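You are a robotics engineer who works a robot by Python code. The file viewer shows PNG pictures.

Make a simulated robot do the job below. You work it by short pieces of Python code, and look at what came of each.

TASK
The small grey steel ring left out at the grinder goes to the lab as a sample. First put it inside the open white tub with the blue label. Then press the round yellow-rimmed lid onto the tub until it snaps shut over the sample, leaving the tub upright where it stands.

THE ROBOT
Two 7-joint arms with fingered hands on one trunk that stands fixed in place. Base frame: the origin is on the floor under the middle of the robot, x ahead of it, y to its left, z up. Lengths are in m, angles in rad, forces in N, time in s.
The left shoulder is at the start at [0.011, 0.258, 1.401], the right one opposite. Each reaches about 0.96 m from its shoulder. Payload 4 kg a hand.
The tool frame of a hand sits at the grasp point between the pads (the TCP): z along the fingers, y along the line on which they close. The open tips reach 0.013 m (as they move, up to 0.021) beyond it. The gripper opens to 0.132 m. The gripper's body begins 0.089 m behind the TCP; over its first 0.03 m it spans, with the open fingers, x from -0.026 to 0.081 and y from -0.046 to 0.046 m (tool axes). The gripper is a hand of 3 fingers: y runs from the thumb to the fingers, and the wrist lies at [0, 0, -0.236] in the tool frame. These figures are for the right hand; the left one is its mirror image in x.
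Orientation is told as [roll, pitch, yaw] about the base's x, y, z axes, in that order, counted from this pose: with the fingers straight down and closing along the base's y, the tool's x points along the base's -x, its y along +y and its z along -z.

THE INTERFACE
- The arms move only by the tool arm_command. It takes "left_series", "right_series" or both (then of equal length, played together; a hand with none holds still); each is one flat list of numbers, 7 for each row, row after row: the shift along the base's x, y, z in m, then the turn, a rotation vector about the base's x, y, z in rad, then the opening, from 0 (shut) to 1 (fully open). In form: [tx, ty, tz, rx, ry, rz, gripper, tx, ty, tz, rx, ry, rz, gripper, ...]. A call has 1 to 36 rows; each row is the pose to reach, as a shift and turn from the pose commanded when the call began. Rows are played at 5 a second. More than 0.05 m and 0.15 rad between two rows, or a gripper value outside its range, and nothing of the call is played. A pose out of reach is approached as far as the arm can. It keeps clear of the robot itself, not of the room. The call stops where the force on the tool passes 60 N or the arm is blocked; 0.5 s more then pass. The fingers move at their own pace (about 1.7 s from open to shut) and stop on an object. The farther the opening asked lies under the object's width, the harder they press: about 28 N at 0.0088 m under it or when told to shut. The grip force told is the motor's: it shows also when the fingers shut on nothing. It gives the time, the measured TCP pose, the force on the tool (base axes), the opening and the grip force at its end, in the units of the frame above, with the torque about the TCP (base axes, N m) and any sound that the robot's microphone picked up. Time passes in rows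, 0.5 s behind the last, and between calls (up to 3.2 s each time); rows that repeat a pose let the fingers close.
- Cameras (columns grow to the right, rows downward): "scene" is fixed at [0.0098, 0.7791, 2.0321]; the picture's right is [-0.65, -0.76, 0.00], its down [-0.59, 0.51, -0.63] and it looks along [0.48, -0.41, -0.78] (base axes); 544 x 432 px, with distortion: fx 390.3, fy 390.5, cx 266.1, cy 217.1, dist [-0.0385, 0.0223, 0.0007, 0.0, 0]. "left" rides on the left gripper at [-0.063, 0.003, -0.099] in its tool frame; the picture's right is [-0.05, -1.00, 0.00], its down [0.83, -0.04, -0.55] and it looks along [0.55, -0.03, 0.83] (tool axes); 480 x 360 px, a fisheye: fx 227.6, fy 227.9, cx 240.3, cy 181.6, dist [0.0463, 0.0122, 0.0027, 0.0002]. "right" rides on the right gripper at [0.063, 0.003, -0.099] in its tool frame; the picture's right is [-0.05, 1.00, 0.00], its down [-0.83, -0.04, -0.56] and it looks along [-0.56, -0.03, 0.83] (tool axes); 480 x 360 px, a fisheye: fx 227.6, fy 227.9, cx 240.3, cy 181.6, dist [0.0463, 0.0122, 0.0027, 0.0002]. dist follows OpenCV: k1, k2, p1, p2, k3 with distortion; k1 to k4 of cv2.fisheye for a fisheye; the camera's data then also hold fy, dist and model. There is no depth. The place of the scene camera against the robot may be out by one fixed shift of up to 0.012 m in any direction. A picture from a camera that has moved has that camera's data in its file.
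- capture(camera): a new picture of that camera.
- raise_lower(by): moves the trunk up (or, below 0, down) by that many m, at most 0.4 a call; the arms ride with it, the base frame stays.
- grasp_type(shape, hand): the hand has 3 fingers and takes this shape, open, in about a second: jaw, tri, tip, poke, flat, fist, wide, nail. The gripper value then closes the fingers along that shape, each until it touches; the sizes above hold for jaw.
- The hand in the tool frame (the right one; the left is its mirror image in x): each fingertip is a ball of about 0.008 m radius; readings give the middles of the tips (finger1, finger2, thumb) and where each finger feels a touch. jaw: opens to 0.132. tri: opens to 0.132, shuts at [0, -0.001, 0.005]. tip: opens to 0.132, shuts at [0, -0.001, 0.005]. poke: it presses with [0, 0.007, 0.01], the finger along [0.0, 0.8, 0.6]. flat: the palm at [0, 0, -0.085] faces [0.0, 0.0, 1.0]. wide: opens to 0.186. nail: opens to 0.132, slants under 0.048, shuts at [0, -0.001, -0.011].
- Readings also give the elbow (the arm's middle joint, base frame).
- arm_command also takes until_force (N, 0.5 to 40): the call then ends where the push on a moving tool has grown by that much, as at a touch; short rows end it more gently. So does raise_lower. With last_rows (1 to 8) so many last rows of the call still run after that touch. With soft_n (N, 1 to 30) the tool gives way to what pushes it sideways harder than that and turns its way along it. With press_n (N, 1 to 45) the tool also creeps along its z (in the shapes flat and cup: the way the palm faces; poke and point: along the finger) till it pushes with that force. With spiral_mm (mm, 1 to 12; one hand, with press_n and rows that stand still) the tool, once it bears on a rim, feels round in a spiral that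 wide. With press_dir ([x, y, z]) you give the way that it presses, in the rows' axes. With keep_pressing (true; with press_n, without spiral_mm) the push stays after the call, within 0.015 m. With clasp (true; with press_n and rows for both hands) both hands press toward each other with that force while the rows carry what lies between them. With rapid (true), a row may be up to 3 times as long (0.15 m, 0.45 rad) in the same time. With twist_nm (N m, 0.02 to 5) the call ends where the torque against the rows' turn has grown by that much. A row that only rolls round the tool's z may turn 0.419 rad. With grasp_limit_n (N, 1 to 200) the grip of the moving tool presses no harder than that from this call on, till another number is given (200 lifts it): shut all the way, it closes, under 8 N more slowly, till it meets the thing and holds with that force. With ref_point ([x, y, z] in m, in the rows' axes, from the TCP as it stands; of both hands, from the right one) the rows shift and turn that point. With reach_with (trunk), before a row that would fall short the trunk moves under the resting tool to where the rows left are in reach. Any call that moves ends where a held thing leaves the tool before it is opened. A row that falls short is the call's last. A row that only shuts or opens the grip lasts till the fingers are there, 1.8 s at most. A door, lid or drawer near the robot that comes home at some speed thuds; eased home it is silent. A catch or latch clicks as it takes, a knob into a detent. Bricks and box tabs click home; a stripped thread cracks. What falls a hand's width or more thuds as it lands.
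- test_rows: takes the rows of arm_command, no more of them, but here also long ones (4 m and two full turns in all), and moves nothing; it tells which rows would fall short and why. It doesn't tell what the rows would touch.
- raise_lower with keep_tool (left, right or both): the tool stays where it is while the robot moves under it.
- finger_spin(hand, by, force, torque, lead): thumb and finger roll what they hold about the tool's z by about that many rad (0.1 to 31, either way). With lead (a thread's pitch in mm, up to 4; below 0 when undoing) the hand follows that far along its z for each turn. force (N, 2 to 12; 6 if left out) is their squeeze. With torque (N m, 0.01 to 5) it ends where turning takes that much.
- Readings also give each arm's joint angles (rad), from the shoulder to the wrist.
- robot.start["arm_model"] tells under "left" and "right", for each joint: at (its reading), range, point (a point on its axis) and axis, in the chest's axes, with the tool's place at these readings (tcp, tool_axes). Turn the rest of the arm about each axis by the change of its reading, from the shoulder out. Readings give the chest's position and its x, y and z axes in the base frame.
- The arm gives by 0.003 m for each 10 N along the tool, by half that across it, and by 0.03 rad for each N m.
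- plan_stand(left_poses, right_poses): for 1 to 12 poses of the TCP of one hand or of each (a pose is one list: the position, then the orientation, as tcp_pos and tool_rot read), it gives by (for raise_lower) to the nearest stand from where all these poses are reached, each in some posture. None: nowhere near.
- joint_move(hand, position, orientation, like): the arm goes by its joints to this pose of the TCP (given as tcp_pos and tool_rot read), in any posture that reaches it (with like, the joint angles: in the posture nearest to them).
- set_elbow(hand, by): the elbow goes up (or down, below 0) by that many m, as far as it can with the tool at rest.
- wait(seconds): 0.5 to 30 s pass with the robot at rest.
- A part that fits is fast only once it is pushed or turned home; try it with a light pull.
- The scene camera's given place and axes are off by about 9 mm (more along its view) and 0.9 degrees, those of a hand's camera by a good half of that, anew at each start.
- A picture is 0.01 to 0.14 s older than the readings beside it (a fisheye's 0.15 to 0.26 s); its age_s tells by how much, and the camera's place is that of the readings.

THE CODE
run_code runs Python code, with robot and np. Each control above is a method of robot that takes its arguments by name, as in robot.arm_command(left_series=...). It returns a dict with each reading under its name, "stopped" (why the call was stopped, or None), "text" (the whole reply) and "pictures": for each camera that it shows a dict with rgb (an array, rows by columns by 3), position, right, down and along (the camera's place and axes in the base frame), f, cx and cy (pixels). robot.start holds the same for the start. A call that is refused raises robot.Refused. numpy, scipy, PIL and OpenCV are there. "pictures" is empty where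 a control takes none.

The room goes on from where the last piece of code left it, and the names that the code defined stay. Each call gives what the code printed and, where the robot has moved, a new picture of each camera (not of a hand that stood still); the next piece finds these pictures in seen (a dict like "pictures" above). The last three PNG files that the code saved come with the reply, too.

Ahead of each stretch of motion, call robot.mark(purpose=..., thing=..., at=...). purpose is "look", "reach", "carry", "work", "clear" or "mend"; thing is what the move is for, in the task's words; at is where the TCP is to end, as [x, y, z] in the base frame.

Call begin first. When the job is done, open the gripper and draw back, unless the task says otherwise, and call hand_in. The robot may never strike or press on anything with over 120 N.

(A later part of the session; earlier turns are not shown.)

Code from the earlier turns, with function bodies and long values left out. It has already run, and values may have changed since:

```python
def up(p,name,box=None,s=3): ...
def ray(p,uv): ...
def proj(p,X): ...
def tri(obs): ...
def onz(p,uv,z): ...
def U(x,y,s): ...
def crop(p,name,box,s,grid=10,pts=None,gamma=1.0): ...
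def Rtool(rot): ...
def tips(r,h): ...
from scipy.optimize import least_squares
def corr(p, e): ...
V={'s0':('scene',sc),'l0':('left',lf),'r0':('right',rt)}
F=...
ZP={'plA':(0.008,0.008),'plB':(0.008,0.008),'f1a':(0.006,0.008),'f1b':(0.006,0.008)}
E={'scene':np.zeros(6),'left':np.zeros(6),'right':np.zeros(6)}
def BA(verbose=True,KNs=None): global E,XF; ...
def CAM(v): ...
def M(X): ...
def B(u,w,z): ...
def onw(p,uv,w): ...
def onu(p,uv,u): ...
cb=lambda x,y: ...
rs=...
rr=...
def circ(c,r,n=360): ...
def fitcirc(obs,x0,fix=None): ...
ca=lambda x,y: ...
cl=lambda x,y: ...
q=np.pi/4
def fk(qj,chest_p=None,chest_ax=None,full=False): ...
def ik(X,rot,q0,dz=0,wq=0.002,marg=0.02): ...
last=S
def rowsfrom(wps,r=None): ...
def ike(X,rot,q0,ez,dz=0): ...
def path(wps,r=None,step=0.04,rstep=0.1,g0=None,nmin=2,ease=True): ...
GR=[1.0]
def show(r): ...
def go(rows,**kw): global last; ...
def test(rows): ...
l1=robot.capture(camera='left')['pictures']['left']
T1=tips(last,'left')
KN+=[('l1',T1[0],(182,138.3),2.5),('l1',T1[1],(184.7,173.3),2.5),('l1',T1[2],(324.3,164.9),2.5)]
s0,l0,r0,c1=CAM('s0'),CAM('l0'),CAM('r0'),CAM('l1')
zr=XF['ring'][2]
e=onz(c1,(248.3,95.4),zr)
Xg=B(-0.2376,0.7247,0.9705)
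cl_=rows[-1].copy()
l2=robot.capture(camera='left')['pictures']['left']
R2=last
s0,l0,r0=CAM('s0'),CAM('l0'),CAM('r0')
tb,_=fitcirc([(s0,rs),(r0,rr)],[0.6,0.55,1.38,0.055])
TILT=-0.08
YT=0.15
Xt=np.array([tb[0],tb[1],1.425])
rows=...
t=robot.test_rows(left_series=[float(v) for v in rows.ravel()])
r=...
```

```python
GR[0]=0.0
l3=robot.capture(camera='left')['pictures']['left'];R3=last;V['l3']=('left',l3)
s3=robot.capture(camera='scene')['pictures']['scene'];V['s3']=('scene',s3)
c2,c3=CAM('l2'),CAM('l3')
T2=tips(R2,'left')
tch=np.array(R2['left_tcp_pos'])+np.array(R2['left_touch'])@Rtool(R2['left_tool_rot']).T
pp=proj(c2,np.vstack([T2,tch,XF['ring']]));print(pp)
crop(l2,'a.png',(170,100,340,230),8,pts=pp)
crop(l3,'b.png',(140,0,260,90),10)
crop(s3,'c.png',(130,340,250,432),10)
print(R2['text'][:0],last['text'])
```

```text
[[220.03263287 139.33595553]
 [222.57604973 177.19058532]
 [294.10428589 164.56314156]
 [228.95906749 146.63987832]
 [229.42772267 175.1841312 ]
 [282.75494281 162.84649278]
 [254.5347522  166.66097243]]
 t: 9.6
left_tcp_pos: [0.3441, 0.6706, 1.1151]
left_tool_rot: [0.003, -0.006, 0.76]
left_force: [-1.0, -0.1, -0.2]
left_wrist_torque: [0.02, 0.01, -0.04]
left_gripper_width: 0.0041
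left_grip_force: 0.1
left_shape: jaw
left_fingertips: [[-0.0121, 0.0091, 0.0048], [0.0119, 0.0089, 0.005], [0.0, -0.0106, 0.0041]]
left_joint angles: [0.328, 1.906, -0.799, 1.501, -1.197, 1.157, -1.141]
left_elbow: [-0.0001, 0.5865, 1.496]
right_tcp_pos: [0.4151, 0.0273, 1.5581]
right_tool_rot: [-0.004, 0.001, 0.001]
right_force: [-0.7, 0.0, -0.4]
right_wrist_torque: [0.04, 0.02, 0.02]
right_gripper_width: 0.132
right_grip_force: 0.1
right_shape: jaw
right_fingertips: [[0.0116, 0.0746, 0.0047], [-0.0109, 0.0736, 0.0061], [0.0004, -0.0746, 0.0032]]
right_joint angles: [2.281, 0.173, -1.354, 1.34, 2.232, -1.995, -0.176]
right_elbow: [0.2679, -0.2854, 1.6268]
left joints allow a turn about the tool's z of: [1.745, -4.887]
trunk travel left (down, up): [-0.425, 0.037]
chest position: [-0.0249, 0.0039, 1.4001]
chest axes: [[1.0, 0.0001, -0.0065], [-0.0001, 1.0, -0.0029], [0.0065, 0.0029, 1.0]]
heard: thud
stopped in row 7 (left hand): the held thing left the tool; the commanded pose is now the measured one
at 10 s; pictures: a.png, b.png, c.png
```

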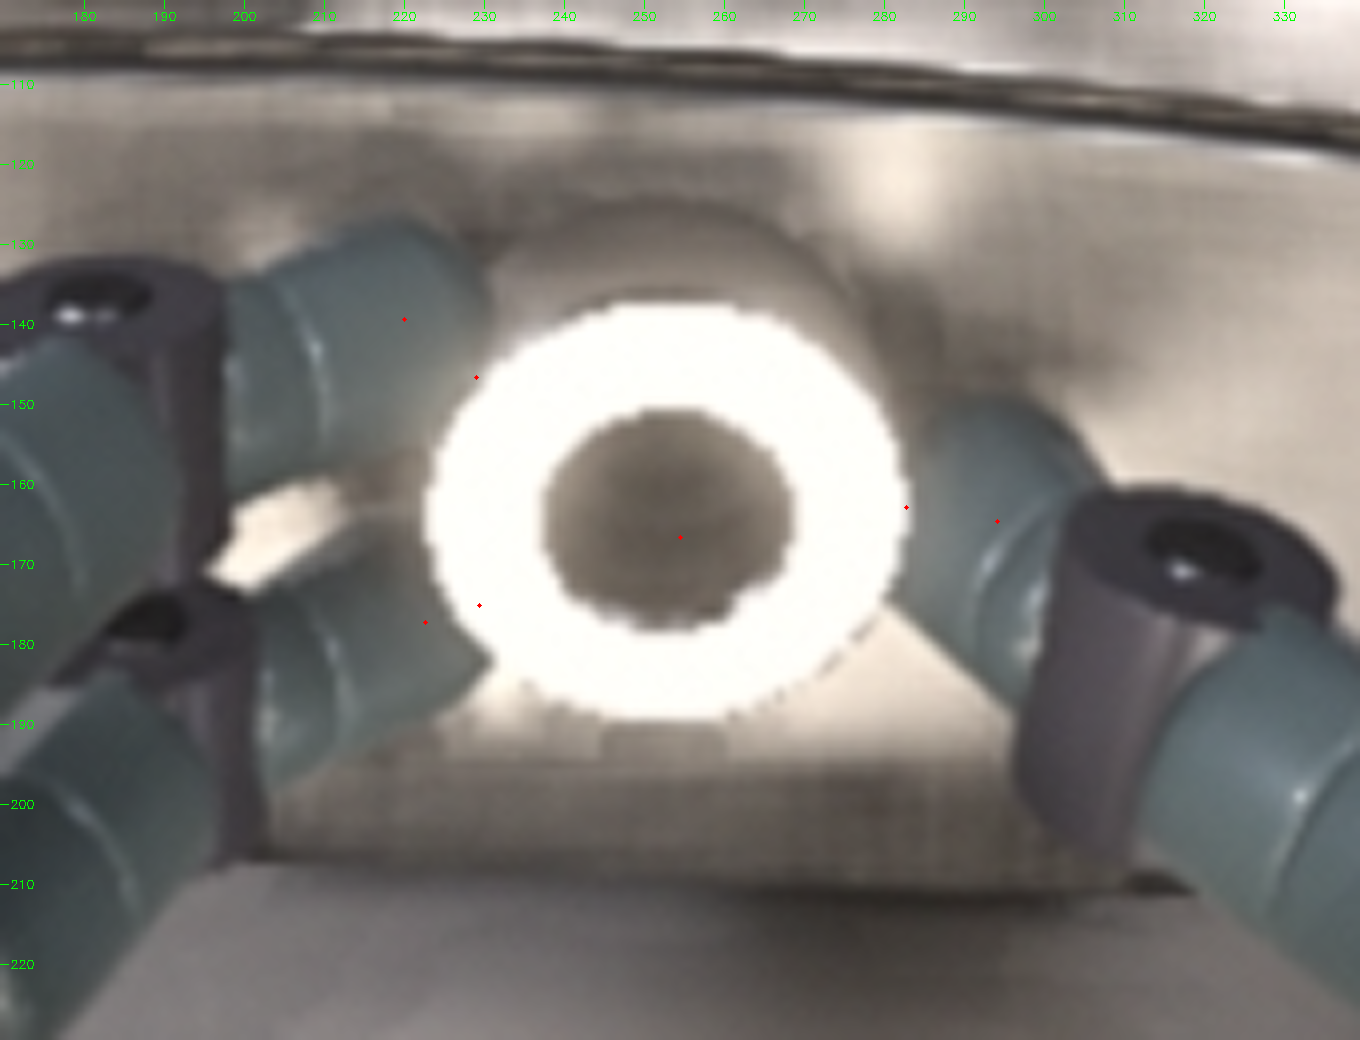

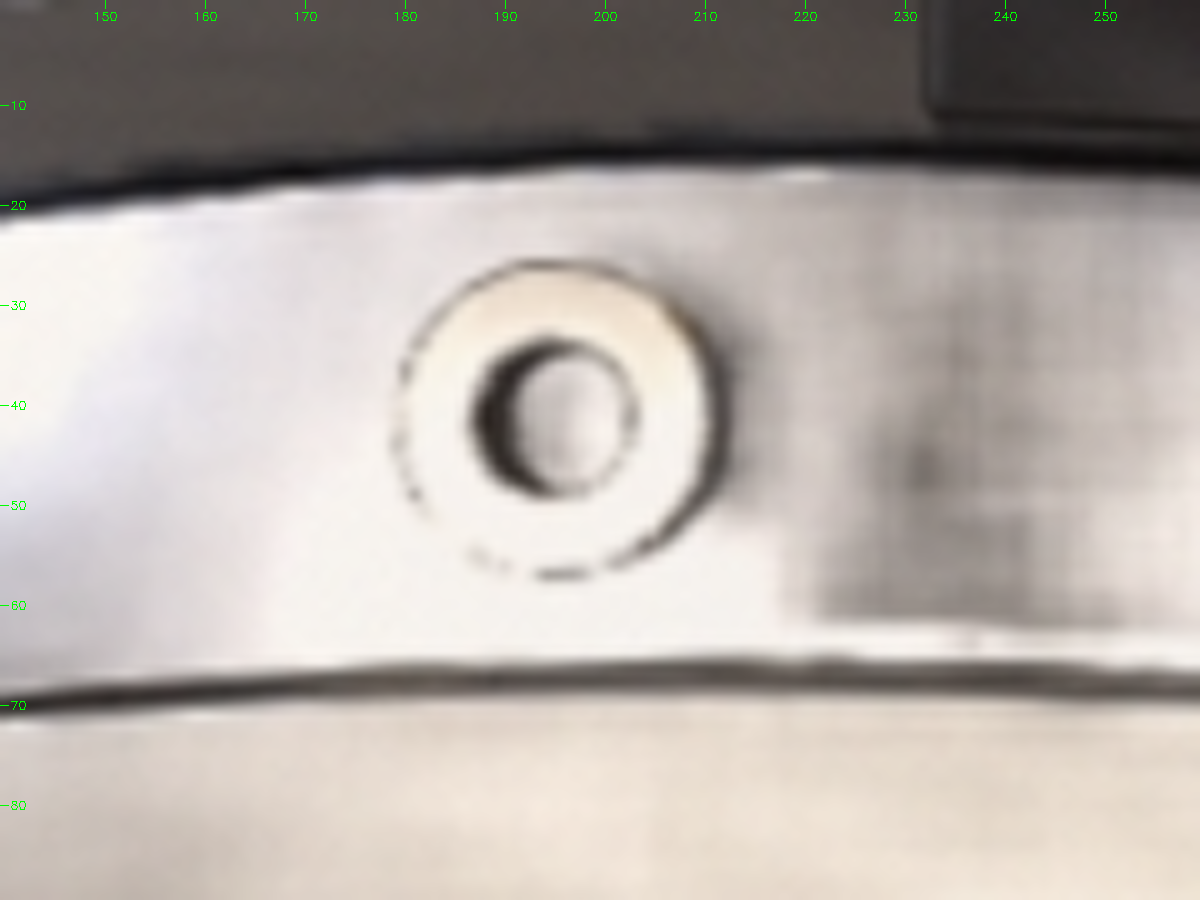

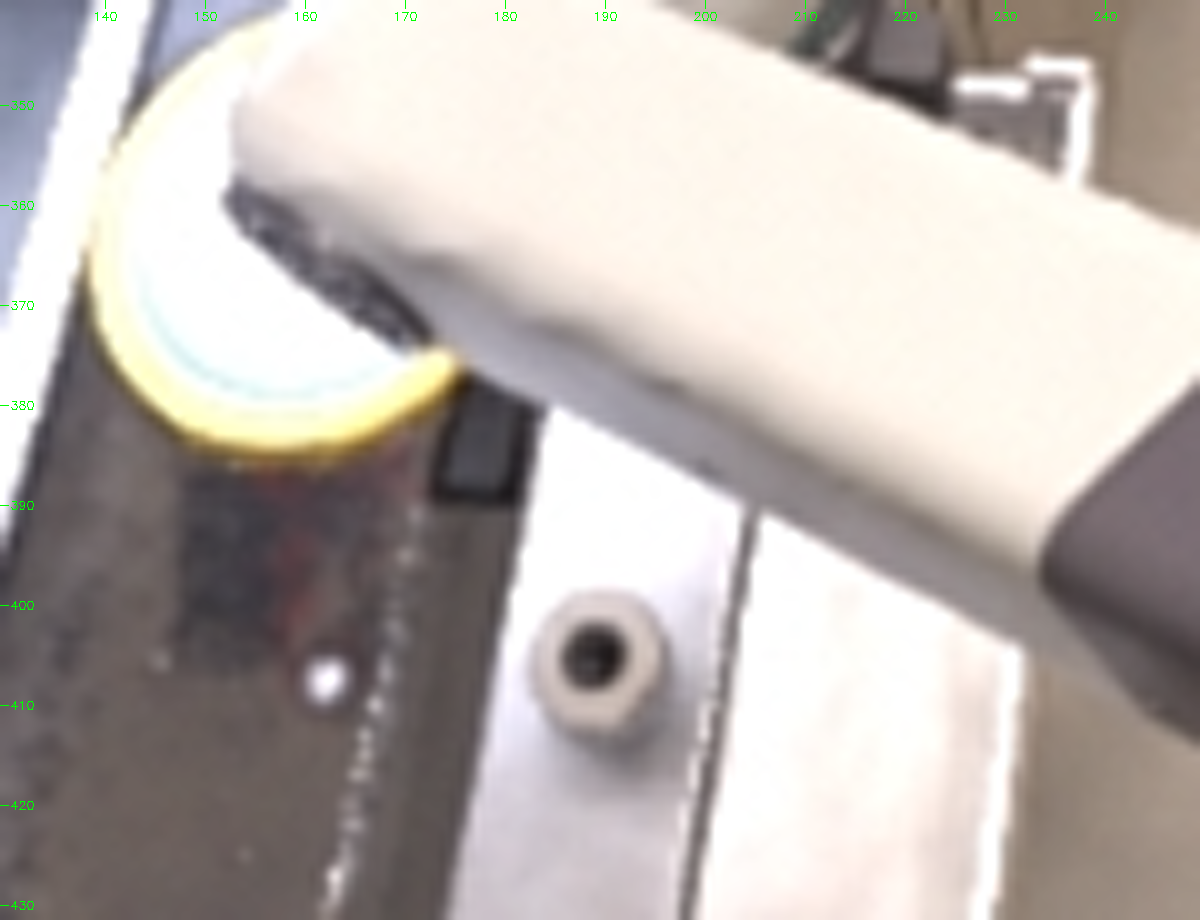

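```python
crop(l2,'a.png',(0,0,480,280),3,grid=20)
crop(l3,'b.png',(0,0,480,240),3,grid=20)
F['ring2']={'l3':(194.6,41.1),'s3':(188.9,405.1)}
print(tri([(CAM('l3'),(194.6,41.1)),(CAM('s3'),(188.9,405.1))]))
def edge_circle(p,c,r0,r1,n=36,sign=1,ch=None,angs=None):
    im=np.asarray(p['rgb']).astype(np.float32)
    g=im.mean(2) if ch is None else ch(im)
    from scipy.ndimage import map_coordinates,gaussian_filter1d
    out=[]
    for a in (np.linspace(0,2*np.pi,n,endpoint=False) if angs is None else angs):
        rr_=np.arange(r0,r1,0.1);u=c[0]+rr_*np.cos(a);v=c[1]+rr_*np.sin(a)
        pr=map_coordinates(g,[v,u],order=3,mode='nearest');d=sign*gaussian_filter1d(pr,4,order=1,mode='nearest')
        i=d.argmax();out.append((u[i],v[i],d[i]))
    return np.array(out)
b1=edge_circle(l1,(248.1,113.2),6,13);b2=edge_circle(l2,(253,164),10,20)
b2=b2[b2[:,1]<172]
print('bore both',fitcirc([(c1,b1[:,:2]),(c2,b2[:,:2])],[0.3437,0.681,0.974,0.008]))
for z in (0.968,0.971,0.974,0.977):
    print(z,fitcirc([(c1,b1[:,:2])],[0.3437,0.681,z,0.008],{2:(z,1e-5)}),fitcirc([(c2,b2[:,:2])],[0.3437,0.681,z,0.008],{2:(z,1e-5)}))
print(c1['position'],c2['position'])
```

```text
(array([0.3498, 0.759 , 0.9724]), [0.0024, 0.0024])
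bore both (array([0.3422, 0.6801, 0.9689, 0.0087]), np.float64(0.39))
0.968 (array([0.3424, 0.6796, 0.968 , 0.0086]), np.float64(0.17)) (array([0.3417, 0.6797, 0.968 , 0.0089]), np.float64(0.19))
0.971 (array([0.343 , 0.6803, 0.971 , 0.0085]), np.float64(0.17)) (array([0.3427, 0.681 , 0.971 , 0.0087]), np.float64(0.19))
0.974 (array([0.3435, 0.681 , 0.974 , 0.0084]), np.float64(0.17)) (array([0.3437, 0.6824, 0.974 , 0.0085]), np.float64(0.19))
0.977 (array([0.344 , 0.6817, 0.977 , 0.0083]), np.float64(0.17)) (array([0.3447, 0.6838, 0.977 , 0.0082]), np.float64(0.19))
[0.37874507 0.72822671 1.17186427] [0.37945632 0.73045917 1.08075916]
at 10 s; pictures: a.png, b.png
```

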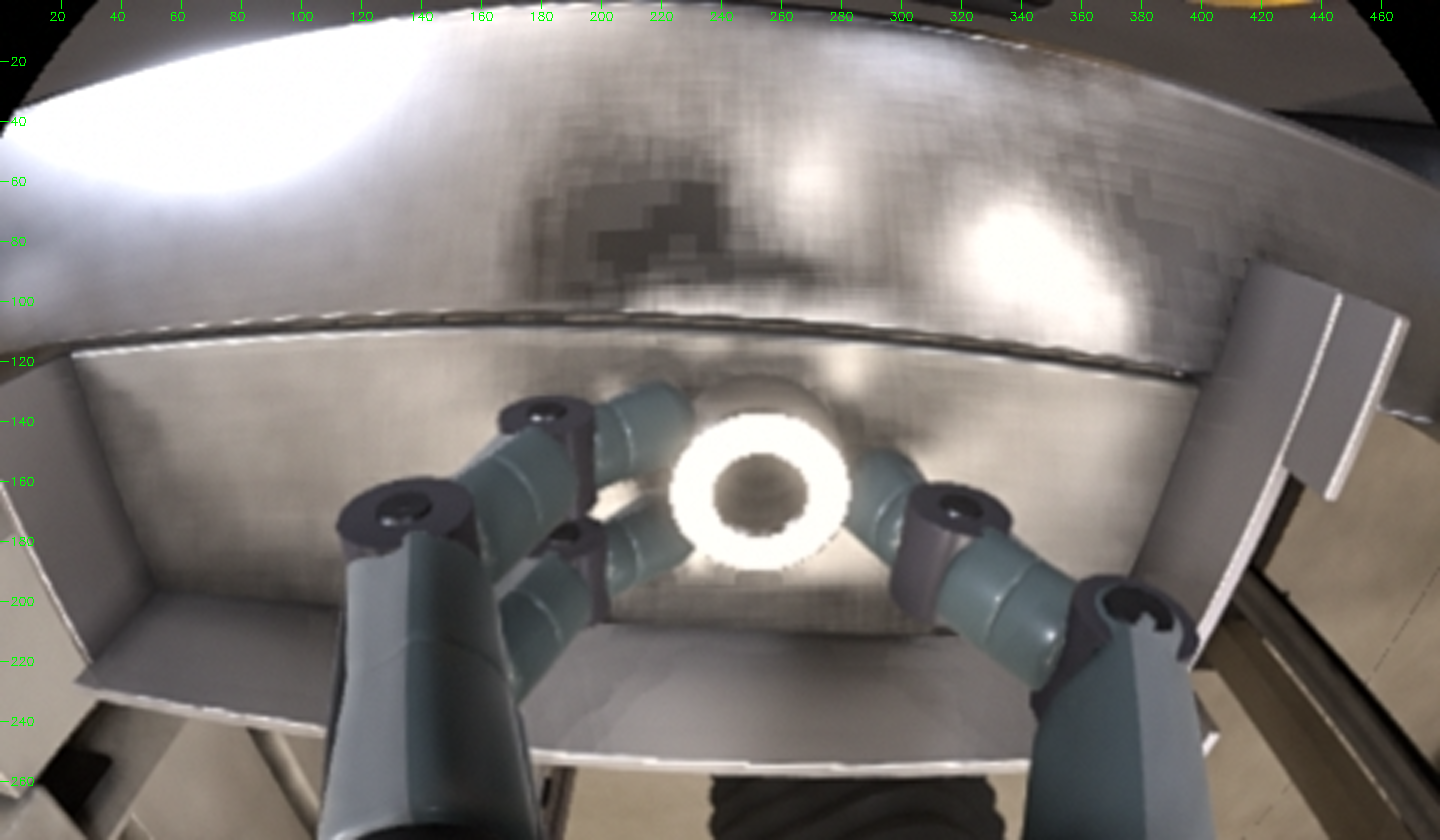

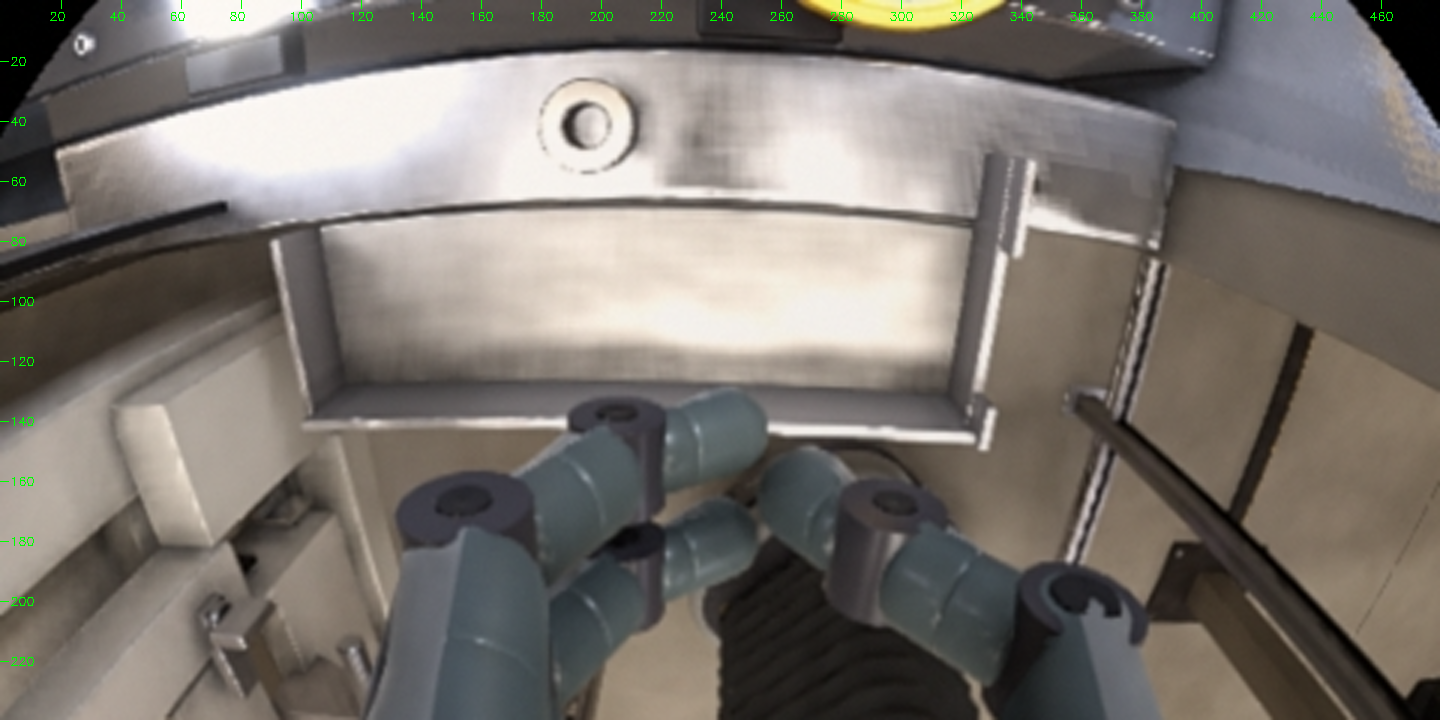

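```python
F['tfl']={'l1':(84.3,86),'l2':(23.7,117.7),'l3':(106.3,75.3)}
F['tnl']={'l1':(97,147.3),'l2':(52,197),'l3':(114.7,128)}
F['trayB'].update({'l2':(25,228),'l3':(101,143)})
F['br1']={'l1':(379.9,71.9),'l2':(469,105.3),'l3':(344.7,53)}
F['br2']={'l1':(370.4,111.8),'l2':(445.3,166),'l3':(340.3,85)}
F['sill']['l3']=(387,82.3)
F['sill2']={'l1':(425.9,57.6),'l3':(391.7,40.3),'s0':(196.4,322.9)}
F['trayA']['l3']=(329.7,149.7);F['plS']['l3']=(393,184)
F['dog1']={'l1':(301.3,16.3),'l3':(280.3,13.7)};F['dog2']={'l1':(240.3,10.7),'l3':(232.4,11.4)}
T3=tips(R3,'left')
KN+=[('l3',T3[0],(242,142.3),2.5),('l3',T3[1],(240.3,178),2.5),('l3',T3[2],(266.5,162.5),2.5)]
EV={}
def CAM(v): return corr(corr(V[v][1],E[V[v][0]]),EV.get(v,np.zeros(6)))
def BA(verbose=True,only=None):
    global E,XF,EV
    from scipy.sparse import lil_matrix
    names=list(F);cams=['scene','left','right'];hv=[v for v in V if V[v][0]!='scene']
    X0=[tri([(CAM(v),uv) for v,uv in F[n].items()])[0] for n in names]
    x0=np.concatenate([np.concatenate([E[c] for c in cams]),np.ravel(X0),np.zeros(6*len(hv))])
    k=18+3*len(names)
    sg={'scene':np.r_[.008,.008,.012,[.012]*3],'left':np.r_[.005,.005,.007,[.007]*3],'right':np.r_[.005,.005,.007,[.007]*3]}
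    byv={v:[(i,F[n][v]) for i,n in enumerate(names) if v in F[n]] for v in V}
    def res(x,det=False):
        e={c:x[6*i:6*i+6] for i,c in enumerate(cams)}
        C={v:corr(p,e[c]) for v,(c,p) in V.items()}
        r=[];D=[]
        for j,v in enumerate(hv):
            ev=x[k+6*j:k+6*j+6];C[v]=corr(C[v],ev);r+=list(ev/np.r_[[.0005]*3,[.002]*3])
        for c in cams:r+=list(e[c]/sg[c])
        X=x[18:k].reshape(-1,3)
        for v,l in byv.items():
            if not l:continue
            d=proj(C[v],X[[i for i,_ in l]])-np.array([uv for _,uv in l]);r+=list(d.ravel()/0.6)
            if det:D+=[(names[i],v,dd.round(1)) for (i,_),dd in zip(l,d)]
        for n in ZP:r.append((X[names.index(n)][2]-ZP[n][0])/ZP[n][1])
        for v,Xk,uv,s in KN:
            d=proj(C[v],Xk)[0]-uv;r+=list(d/s);D.append(('known',v,d.round(1)))
        return D if det else np.array(r)
    o=least_squares(res,x0,loss='soft_l1',x_scale=0.01,max_nfev=40)
    E={c:o.x[6*i:6*i+6] for i,c in enumerate(cams)}
    EV={v:o.x[k+6*j:k+6*j+6] for j,v in enumerate(hv)}
    XF={n:o.x[18+3*i:21+3*i] for i,n in enumerate(names)}
    cov=np.linalg.inv(o.jac.T@o.jac);sd=np.sqrt(np.diag(cov))
    for i,c in enumerate(cams):print(c,E[c].round(4),sd[6*i:6*i+6].round(4))
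    D=res(o.x,True)
    for i,n in enumerate(names):
        if verbose and (only is None or n in only): print(n,XF[n].round(4),M(XF[n]),sd[18+3*i:21+3*i].round(4),[(v,d.tolist()) for m,v,d in D if m==n])
    print([(v,d.tolist()) for m,v,d in D if m=='known'])
BA(only=['ring','ring2','lid','tfl','tnl','trayA','trayB','br1','br2','sill','sill2','dog1','dog2','lscrew','rscrew','mtop','plS'])
print({v:e.round(4) for v,e in EV.items()})
```

```text
scene [-0.0044 -0.009   0.0159  0.0064 -0.0067  0.0006] [0.0028 0.0023 0.0022 0.0024 0.0033 0.0025]
left [-0.007   0.0072 -0.01   -0.001  -0.0076 -0.0056] [0.0009 0.001  0.0016 0.0033 0.0032 0.0039]
right [-0.008  -0.0041  0.0039 -0.0008  0.0041  0.0035] [0.0013 0.0011 0.0015 0.0035 0.0034 0.0032]
ring [0.3445 0.6823 0.9731] [-0.2389  0.7261  0.9731] [0.0011 0.0012 0.0027] [('s0', [-0.3, 0.3]), ('l0', [0.1, 0.1]), ('r0', [-0.0, 0.1]), ('l1', [0.1, 0.1])]
lid [0.4858 0.754  0.983 ] [-0.1896  0.8767  0.983 ] [0.0024 0.0021 0.0054] [('s0', [0.2, 0.1]), ('l0', [-0.1, -0.2])]
trayA [0.3794 0.5722 0.9976] [-0.1364  0.6728  0.9976] [0.0013 0.0015 0.0022] [('s0', [0.5, -0.3]), ('l0', [-0.1, -0.2]), ('r0', [0.1, 1.5]), ('l3', [-0.3, 0.0])]
sill [0.4942 0.5721 0.9542] [-0.0551  0.754   0.9542] [0.0015 0.0017 0.0023] [('s0', [-0.3, -0.0]), ('l0', [-0.3, -0.4]), ('r0', [-0.3, 0.3]), ('l1', [0.1, -0.1]), ('l3', [-0.5, 0.6])]
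trayB [0.1859 0.769  0.9953] [-0.4123  0.6752  0.9953] [0.0023 0.0013 0.0024] [('l0', [-0.5, 1.1]), ('r0', [-0.0, -0.2]), ('l1', [0.3, -0.7]), ('l2', [0.2, 0.7]), ('l3', [-0.5, -0.4])]
plS [ 0.6182 -0.6317  0.0171] [ 0.8838 -0.0096  0.0171] [0.0076 0.0114 0.0161] [('s0', [0.2, 0.1]), ('l0', [0.7, -0.0]), ('r0', [0.4, 0.1]), ('l1', [0.1, 0.5]), ('l3', [-0.2, -1.0])]
mtop [0.8821 0.1795 1.2721] [0.4969 0.7507 1.2721] [0.0037 0.0022 0.0032] [('s0', [0.0, 0.0]), ('r0', [-0.0, 0.0])]
lscrew [0.3849 0.8117 0.9828] [-0.3018  0.8461  0.9828] [0.002  0.0021 0.0051] [('s0', [-0.1, -0.0]), ('l0', [0.1, 0.1])]
rscrew [0.5237 0.6705 0.9845] [-0.1038  0.8444  0.9845] [0.0047 0.0022 0.0064] [('s0', [0.4, 0.0]), ('l1', [0.0, -0.1])]
ring2 [0.3485 0.7579 0.9758] [-0.2895  0.7823  0.9758] [0.0012 0.0014 0.0046] [('l3', [0.0, 0.0]), ('s3', [-0.1, 0.0])]
tfl [0.2399 0.8211 0.9546] [-0.411   0.7502  0.9546] [0.0026 0.0019 0.0034] [('l1', [0.5, -0.2]), ('l2', [-0.2, -0.1]), ('l3', [-0.2, 0.5])]
tnl [0.1912 0.7696 0.9584] [-0.409   0.6794  0.9584] [0.0033 0.0014 0.0035] [('l1', [-0.1, 0.2]), ('l2', [-0.3, -0.3]), ('l3', [0.8, 0.3])]
br1 [0.4529 0.6509 0.9997] [-0.14    0.7805  0.9997] [0.0016 0.0019 0.0028] [('l1', [-0.8, -0.0]), ('l2', [0.1, -0.0]), ('l3', [0.6, 0.1])]
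br2 [0.4296 0.6273 1.0005] [-0.1398  0.7474  1.0005] [0.0012 0.002  0.0027] [('l1', [-0.5, -0.4]), ('l2', [0.1, -0.0]), ('l3', [0.3, 0.6])]
sill2 [0.5228 0.6178 0.9653] [-0.0671  0.8065  0.9653] [0.0032 0.0025 0.0049] [('s0', [-0.0, 0.3]), ('l1', [-0.1, -0.2]), ('l3', [0.2, 0.3])]
dog1 [0.4296 0.7187 0.9813] [-0.2044  0.812   0.9813] [0.0028 0.0013 0.0109] [('l1', [-0.0, 0.1]), ('l3', [-0.0, -0.1])]
dog2 [0.3965 0.7514 0.9799] [-0.2509  0.8117  0.9799] [0.0026 0.0037 0.0302] [('l1', [-0.0, -0.2]), ('l3', [0.1, 0.2])]
[('s0', [0.6, -0.2]), ('s0', [0.1, 0.3]), ('s0', [0.4, 0.8]), ('s0', [-0.1, 0.1]), ('s0', [-0.3, -0.3]), ('l0', [-0.2, -1.8]), ('l0', [-2.2, 0.9]), ('l0', [-0.6, -0.4]), ('r0', [0.7, 0.9]), ('r0', [-0.8, -0.8]), ('r0', [-0.7, 0.6]), ('l1', [1.1, 2.6]), ('l1', [2.2, 4.0]), ('l1', [0.7, 4.3]), ('l3', [-2.0, -4.4]), ('l3', [-2.0, -3.5]), ('l3', [6.4, -2.8])]
{'l0': array([-0.0003, -0.0001, -0.0002,  0.0013, -0.0005, -0.0008]), 'r0': array([-0.    , -0.    ,  0.    , -0.0001,  0.0003,  0.0003]), 'l1': array([-0.0001, -0.0019,  0.0005,  0.0007,  0.0008, -0.0003]), 'l2': array([ 0.0001,  0.0001, -0.0011,  0.0001, -0.0001, -0.0003]), 'l3': array([ 0.0002,  0.0018,  0.0003, -0.0094, -0.0005,  0.0012])}
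at 10 s; pictures: none, as the robot has not moved
```

```python
Xp=B(-0.2885,0.7815,1.005)
rows=path([(B(-0.278,0.77,1.055),[0,0,q],0.36),(Xp,[0,0,q],0.40)],step=0.022)
t=robot.test_rows(left_series=[float(v) for v in rows.ravel()]);print(len(rows),t['text'])
if 'every row is in reach' in t['text']:
    robot.mark(purpose='mend',thing='small grey steel ring',at=[0.3485,0.7565,0.968])
    r=go(rows)
    l4=robot.capture(camera='left')['pictures']['left'];R4=last;V['l4']=('left',l4)
    T4=tips(R4,'left');pp=proj(CAM('l4'),np.vstack([T4,XF['ring2']]));print(pp)
    crop(l4,'a.png',(170,70,340,200),8,pts=pp)
    crop(l4,'b.png',(0,0,480,280),3,grid=20)
```

```text
9 every row is in reach
left fingertips at the last pose, as now bent (base frame): [[0.351, 0.771, 1.0], [0.334, 0.754, 1.0], [0.356, 0.748, 1.001]]
stopped: None
  t 11.8
  left_tcp_pos [0.3494, 0.7575, 1.0047]
  left_tool_rot [0.0, 0.003, 0.783]
  left_force [-0.1, 0.0, -0.3]
  left_wrist_torque [0.02, 0.03, 0.01]
  left_gripper_width 0.0523
  left_grip_force 0.1
  left_fingertips [[-0.0122, 0.0343, 0.0051], [0.0113, 0.0336, 0.0039], [0.0005, -0.035, 0.0044]]
  left_joint angles [0.255, 1.581, -0.742, 1.065, -1.307, 1.148, -1.356]
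  left_elbow [0.0341, 0.5997, 1.3892]
  chest position [-0.025, 0.004, 1.4002]
  right_tcp_pos [0.4151, 0.0274, 1.5591]
  machine frame [-0.2886  0.7827  1.0047]
  + left joints allow a turn about the tool's z of [1.571, -4.363]
[[195.39526327 137.04333851]
 [198.02299192 174.54646234]
 [314.62496516 164.43728111]
 [252.74938224 142.98414604]]
at 12 s; pictures: scene, left, a.png, b.png
```

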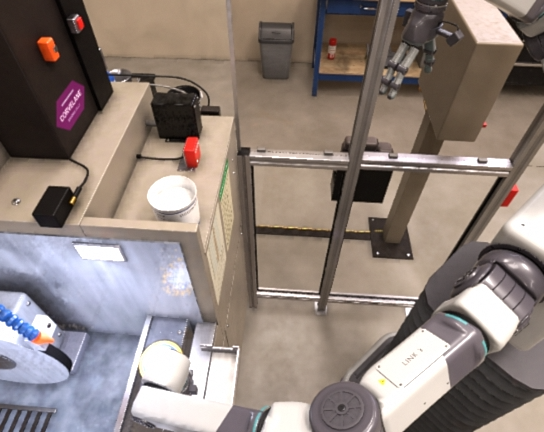

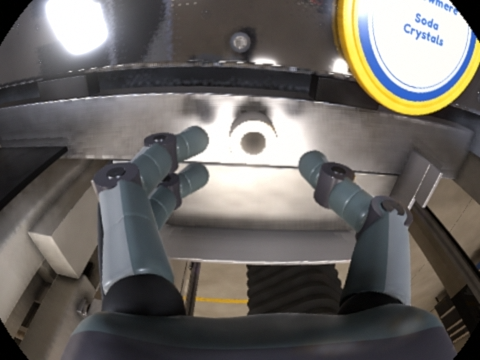

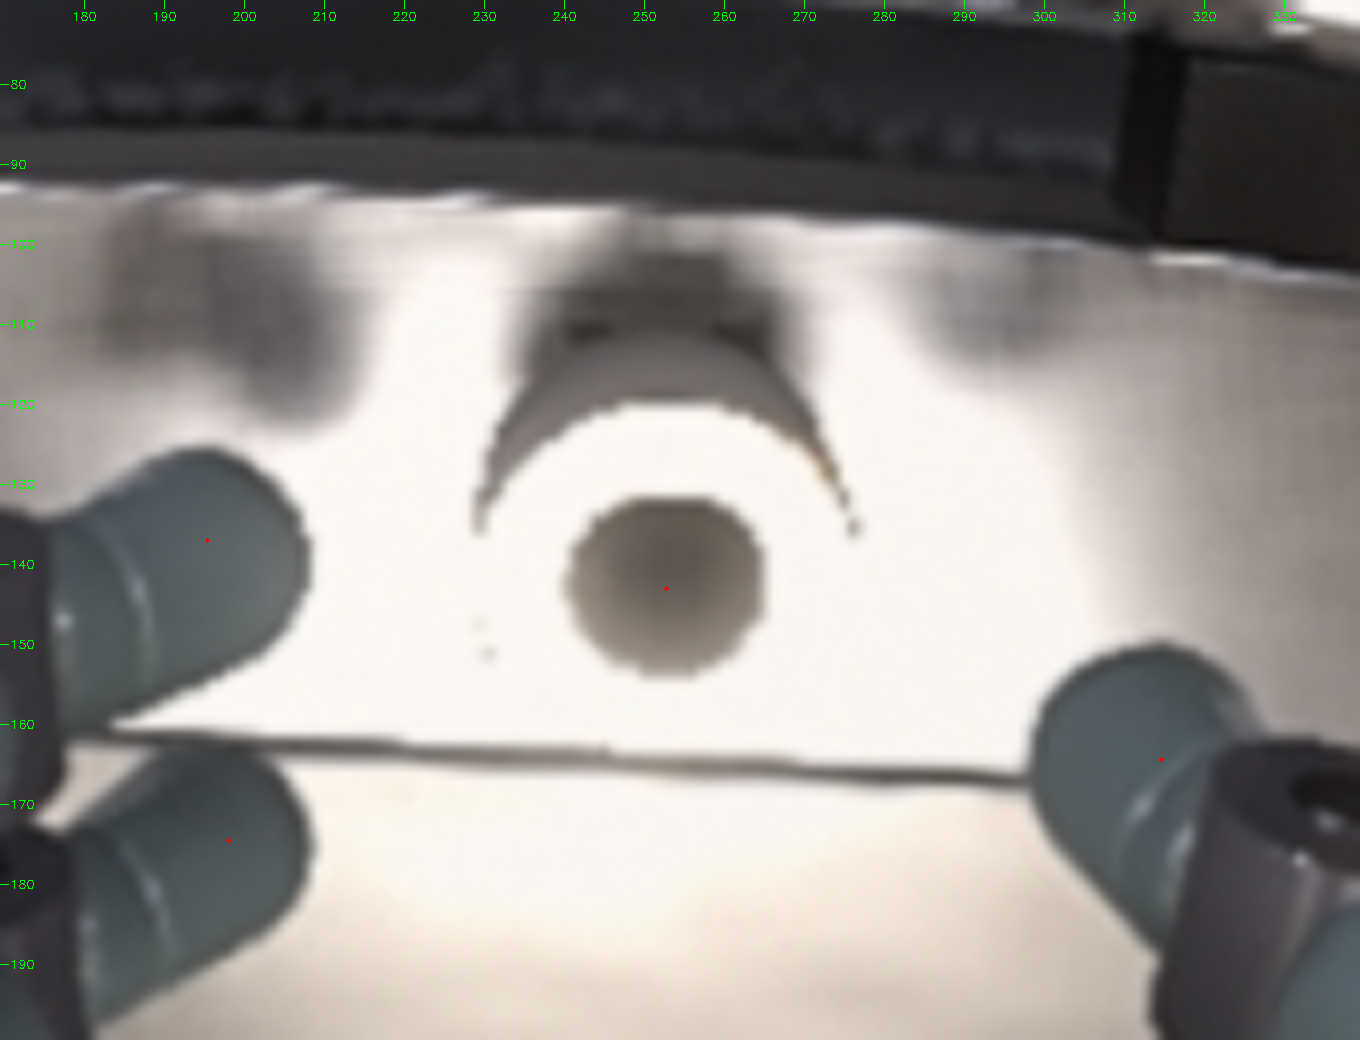

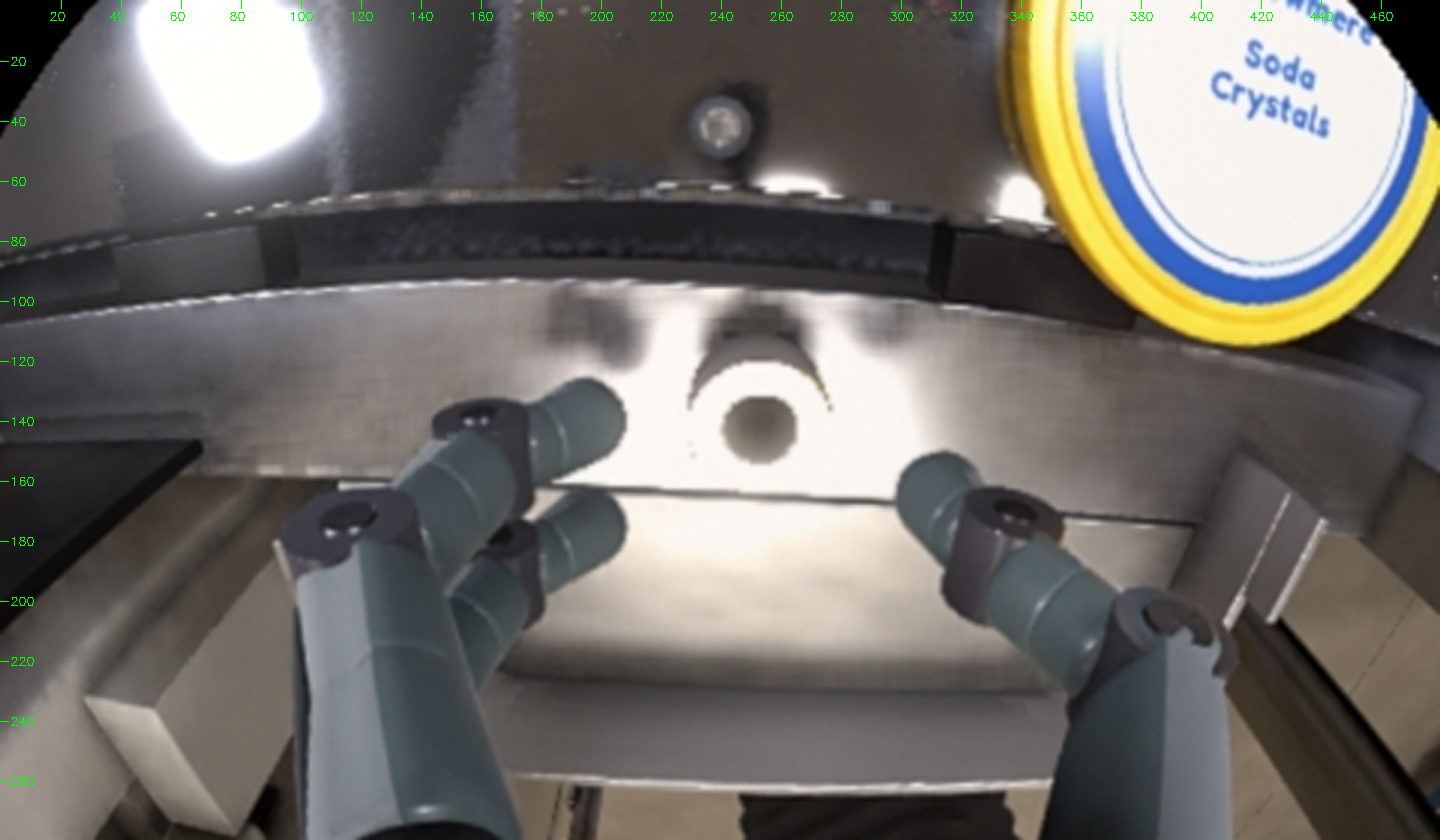

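```python
def BA(verbose=True,only=None):
    global E,XF,EV
    names=list(F);cams=['scene','left','right'];hv=[v for v in V if V[v][0]!='scene']
    X0=[tri([(CAM(v),uv) for v,uv in F[n].items()])[0] for n in names]
    x0=np.concatenate([np.concatenate([E[c] for c in cams]),np.ravel(X0),np.zeros(6*len(hv))])
    k=18+3*len(names)
    sg={'scene':np.r_[.008,.008,.012,[.012]*3],'left':np.r_[.005,.005,.007,[.007]*3],'right':np.r_[.005,.005,.007,[.007]*3]}
    byv={v:[(i,F[n][v]) for i,n in enumerate(names) if v in F[n]] for v in V}
    def res(x,det=False):
        e={c:x[6*i:6*i+6] for i,c in enumerate(cams)}
        C0={v:corr(p,e[c]) for v,(c,p) in V.items()};C=dict(C0)
        r=[];D=[]
        for j,v in enumerate(hv):
            ev=x[k+6*j:k+6*j+6];C[v]=corr(C0[v],ev);r+=list(ev/np.r_[[.0006]*3,[.003]*3])
        for c in cams:r+=list(e[c]/sg[c])
        X=x[18:k].reshape(-1,3)
        for v,l in byv.items():
            if not l:continue
            d=proj(C[v],X[[i for i,_ in l]])-np.array([uv for _,uv in l]);r+=list(d.ravel()/0.6)
            if det:D+=[(names[i],v,dd.round(1)) for (i,_),dd in zip(l,d)]
        for n in ZP:r.append((X[names.index(n)][2]-ZP[n][0])/ZP[n][1])
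        for v,Xk,uv,s in KN:
            d=proj(C0[v],Xk)[0]-uv;r+=list(d/s);D.append(('known',v,d.round(1)))
        return D if det else np.array(r)
    o=least_squares(res,x0,loss='soft_l1',x_scale=0.01,max_nfev=40)
    E={c:o.x[6*i:6*i+6] for i,c in enumerate(cams)}
    EV={v:o.x[k+6*j:k+6*j+6] for j,v in enumerate(hv)}
    XF={n:o.x[18+3*i:21+3*i] for i,n in enumerate(names)}
    cov=np.linalg.inv(o.jac.T@o.jac);sd=np.sqrt(np.diag(cov))
    for i,c in enumerate(cams):print(c,E[c].round(4),sd[6*i:6*i+6].round(4))
    D=res(o.x,True)
    for i,n in enumerate(names):
        if verbose and (only is None or n in only): print(n,XF[n].round(4),M(XF[n]),sd[18+3*i:21+3*i].round(4),[(v,d.tolist()) for m,v,d in D if m==n])
    print([(v,d.tolist()) for m,v,d in D if m=='known'])
    print({v:e.round(4).tolist() for v,e in EV.items()})
F['ring2']['l4']=(252.7,142.7);F['lscrew']['l4']=(239.7,42);F['br1']['l4']=(442.3,173.3);F['br2']['l4']=(424.7,207.3)
F['dog1']['l4']=(378,109.7);F['dog2']['l4']=(315.3,99.7)
del F['sill2']
KN+=[('l4',T4[0],(194.6,138.6),2),('l4',T4[1],(196.4,174.8),2),('l4',T4[2],(312.1,163.9),2)]
BA(only=['ring','ring2','lid','tfl','tnl','trayA','trayB','br1','br2','sill','dog1','dog2','lscrew','rscrew','mtop'])
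c4=CAM('l4');c1=CAM('l1');c2=CAM('l2');c3=CAM('l3')
b4=edge_circle(l4,(252.7,142.7),8,16)
for z in (0.970,0.973,0.976,0.979):
    print(z,fitcirc([(c1,b1[:,:2])],[0.3437,0.681,z,0.008],{2:(z,1e-5)})[0],fitcirc([(c2,b2[:,:2])],[0.3437,0.681,z,0.008],{2:(z,1e-5)})[0],fitcirc([(c4,b4[:,:2])],[0.349,0.757,z,0.008],{2:(z,1e-5)})[0])
e=onz(c4,(253,119.3),XF['ring2'][2]);print('edge',M(e),'foot',M(onw(c4,(253,110.6),M(e)[1])))
```

```text
scene [-0.005  -0.0084  0.0175  0.0076 -0.0058  0.0012] [0.0027 0.0023 0.0019 0.0025 0.0032 0.0024]
left [-0.0068  0.0073 -0.0103 -0.0018 -0.0062 -0.0032] [0.0008 0.0007 0.0015 0.004  0.0036 0.004 ]
right [-0.0078 -0.0041  0.0037 -0.0013  0.0026  0.0031] [0.0013 0.001  0.0014 0.004  0.0039 0.0036]
ring [0.3449 0.6818 0.9728] [-0.2382  0.726   0.9728] [0.0011 0.0012 0.0028] [('s0', [-0.4, 0.7]), ('l0', [0.0, 0.0]), ('r0', [-0.0, 0.1]), ('l1', [0.2, 0.1])]
lid [0.4861 0.7525 0.9843] [-0.1884  0.8758  0.9843] [0.0023 0.0019 0.0053] [('s0', [0.2, 0.1]), ('l0', [-0.2, -0.2])]
trayA [0.3796 0.5712 0.9982] [-0.1355  0.6723  0.9982] [0.0013 0.0014 0.0023] [('s0', [0.6, -0.2]), ('l0', [-0.0, -0.2]), ('r0', [0.1, 1.5]), ('l3', [-0.3, 0.0])]
sill [0.4946 0.571  0.9545] [-0.054   0.7535  0.9545] [0.0015 0.0016 0.0025] [('s0', [-0.3, 0.0]), ('l0', [-0.3, -0.4]), ('r0', [-0.3, 0.3]), ('l1', [0.3, -0.0]), ('l3', [-0.8, 0.5])]
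trayB [0.1863 0.769  0.9947] [-0.412   0.6755  0.9947] [0.0022 0.0013 0.0023] [('l0', [-0.7, 1.0]), ('r0', [0.0, -0.2]), ('l1', [0.3, -0.5]), ('l2', [0.3, 0.7]), ('l3', [-0.5, -0.6])]
mtop [0.8814 0.1789 1.2729] [0.4968 0.7497 1.2729] [0.0037 0.0022 0.0033] [('s0', [0.0, 0.0]), ('r0', [-0.0, 0.0])]
lscrew [0.3852 0.8095 0.985 ] [-0.3001  0.8448  0.985 ] [0.0011 0.0011 0.0044] [('s0', [0.1, -0.2]), ('l0', [0.1, 0.2]), ('l4', [-0.0, -0.0])]
rscrew [0.5252 0.6692 0.9833] [-0.1018  0.8446  0.9833] [0.0046 0.002  0.0064] [('s0', [0.3, 0.0]), ('l1', [0.0, -0.1])]
ring2 [0.3492 0.757  0.9775] [-0.2883  0.7822  0.9775] [0.0011 0.001  0.0025] [('l3', [-0.0, 0.1]), ('s3', [-0.3, 0.0]), ('l4', [0.0, -0.0])]
tfl [0.241  0.8206 0.9548] [-0.4099  0.7506  0.9548] [0.0025 0.0018 0.0033] [('l1', [0.3, 0.0]), ('l2', [-0.2, -0.2]), ('l3', [-0.1, 0.5])]
tnl [0.192  0.7695 0.9582] [-0.4084  0.6799  0.9582] [0.0031 0.0014 0.0033] [('l1', [-0.1, 0.3]), ('l2', [-0.2, -0.3]), ('l3', [0.8, 0.2])]
br1 [0.4544 0.6489 0.9969] [-0.1375  0.7801  0.9969] [0.0013 0.0017 0.0022] [('l1', [-1.0, 0.1]), ('l2', [-0.1, 0.0]), ('l3', [0.4, -0.0]), ('l4', [0.5, -0.0])]
br2 [0.4306 0.6247 0.9976] [-0.1373  0.7462  0.9976] [0.0011 0.0019 0.0022] [('l1', [-0.6, -0.1]), ('l2', [-0.0, -0.2]), ('l3', [0.2, 0.7]), ('l4', [0.4, 0.1])]
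dog1 [0.4324 0.7176 0.9727] [-0.2017  0.8132  0.9727] [0.0011 0.0012 0.0024] [('l1', [-0.1, 0.1]), ('l3', [0.1, -0.1]), ('l4', [0.0, -0.0])]
dog2 [0.3982 0.7518 0.9722] [-0.25    0.8131  0.9722] [0.001  0.001  0.0026] [('l1', [0.3, -0.5]), ('l3', [0.3, -0.1]), ('l4', [-0.6, 0.4])]
[('s0', [0.6, -0.2]), ('s0', [0.2, 0.3]), ('s0', [0.3, 0.7]), ('s0', [-0.1, 0.0]), ('s0', [-0.3, -0.4]), ('l0', [-1.4, -2.1]), ('l0', [-3.3, 0.5]), ('l0', [-1.7, -1.5]), ('r0', [0.6, 0.9]), ('r0', [-0.9, -0.8]), ('r0', [-0.4, 0.4]), ('l1', [0.8, -0.8]), ('l1', [1.9, 0.7]), ('l1', [-0.3, 0.5]), ('l3', [-2.4, 0.8]), ('l3', [-2.4, 1.2]), ('l3', [5.9, 2.1]), ('l4', [0.2, -1.7]), ('l4', [1.1, -0.5]), ('l4', [1.7, 0.0])]
{'l0': [-0.0002, 0.0, -0.0002, 0.0025, -0.0013, -0.0025], 'r0': [-0.0, -0.0001, 0.0, -0.0001, 0.0007, 0.0006], 'l1': [-0.0001, -0.0021, 0.0007, 0.0009, 0.0006, 0.001], 'l2': [-0.0001, -0.0003, -0.0002, 0.0012, -0.0021, -0.002], 'l3': [0.0003, 0.0031, 0.0004, -0.0047, -0.0011, 0.0025], 'l4': [0.0, 0.0006, -0.0005, -0.0026, 0.0049, -0.0]}
0.97 [0.3443 0.6811 0.97   0.0085] [0.3424 0.681  0.97   0.0088] [0.3473 0.754  0.97   0.0087]
0.973 [0.3448 0.6818 0.973  0.0084] [0.3434 0.6823 0.973  0.0086] [0.348  0.7551 0.973  0.0085]
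0.976 [0.3454 0.6825 0.976  0.0083] [0.3444 0.6837 0.976  0.0084] [0.3488 0.7562 0.976  0.0084]
0.979 [0.3459 0.6833 0.979  0.0081] [0.3454 0.685  0.979  0.0081] [0.3496 0.7573 0.979  0.0082]
edge [-0.2894  0.7984  0.9775] foot [-0.2884  0.7984  0.9578]
at 12 s; pictures: none, as the robot has not moved
```

```python
d=B(0.0005,-0.0002,0)
dz=[-0.012,-0.022,-0.029,-0.033,-0.036,-0.039,-0.041]
rows=[np.r_[d[0],d[1],z,0,0,0,0.34] for z in dz]
rows.append(np.r_[d[0],d[1],dz[-1]+0.0015,0,0,0,0.34])
robot.mark(purpose='mend',thing='small grey steel ring',at=[0.3495,0.757,0.97])
r=go(rows,until_force=3,last_rows=1)
```

```text
stopped: None
  t 14.9
  left_tcp_pos [0.3493, 0.7554, 0.9706]
  left_tool_rot [0.0, 0.001, 0.783]
  left_force [1.0, 0.0, 0.5]
  left_wrist_torque [0.04, -0.01, 0.03]
  left_gripper_width 0.0457
  left_grip_force 0.1
  left_fingertips [[-0.0122, 0.0294, 0.0052], [0.0126, 0.0305, 0.0043], [-0.0009, -0.0324, 0.0042]]
  left_joint angles [0.253, 1.51, -0.742, 1.014, -1.349, 1.122, -1.365]
  left_elbow [0.0435, 0.5969, 1.367]
  chest position [-0.025, 0.0039, 1.4002]
  right_tcp_pos [0.4152, 0.0276, 1.559]
  machine frame [-0.2872  0.7811  0.9706]
  + left joints allow a turn about the tool's z of [1.571, -4.363]
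  + a touch in row 7; it went on from row 8
at 15 s; pictures: scene, left
```

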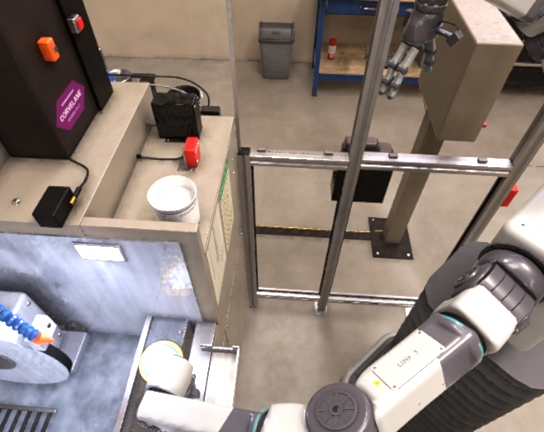

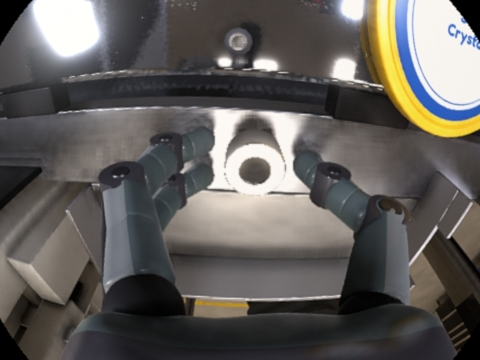

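```python
cp=robot.capture(camera='left');l5=cp['pictures']['left'];R5=last;V['l5']=('left',l5)
c5=CAM('l5')
def intool(X,r): return (np.array(X)-r['left_tcp_pos'])@Rtool(r['left_tool_rot'])
b5=edge_circle(l5,(254.5,170),10,21)
for z in (0.974,0.976,0.978):
    f=fitcirc([(c5,b5[:,:2])],[0.349,0.757,z,0.008],{2:(z,1e-5)});print(f,intool(f[0][:3],R5))
for z in (0.971,0.973,0.975):
    f=fitcirc([(CAM('l2'),b2[:,:2])],[0.349,0.68,z,0.008],{2:(z,1e-5)});print('first grasp',f,intool(f[0][:3],R2))
pp=proj(c5,tips(R5,'left'))
crop(l5,'a.png',(170,100,340,230),8,pts=np.vstack([pp,b5[:,:2]]))
```

```text
(array([0.3463, 0.7548, 0.974 , 0.0089]), np.float64(0.21)) [ 0.00255305  0.00169095 -0.00339745]
(array([0.347 , 0.7558, 0.976 , 0.0087]), np.float64(0.21)) [ 0.00135348  0.00190596 -0.00539865]
(array([0.3477, 0.7567, 0.978 , 0.0085]), np.float64(0.21)) [ 0.00022445  0.0020501  -0.00739978]
first grasp (array([0.3427, 0.6814, 0.971 , 0.0088]), np.float64(0.19)) [-0.00063061  0.00205296 -0.00019417]
first grasp (array([0.3434, 0.6823, 0.973 , 0.0086]), np.float64(0.19)) [-0.00177348  0.00220021 -0.0021872 ]
first grasp (array([0.344 , 0.6832, 0.975 , 0.0085]), np.float64(0.19)) [-0.00284539  0.00241794 -0.00418059]
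at 15 s; pictures: a.png
```

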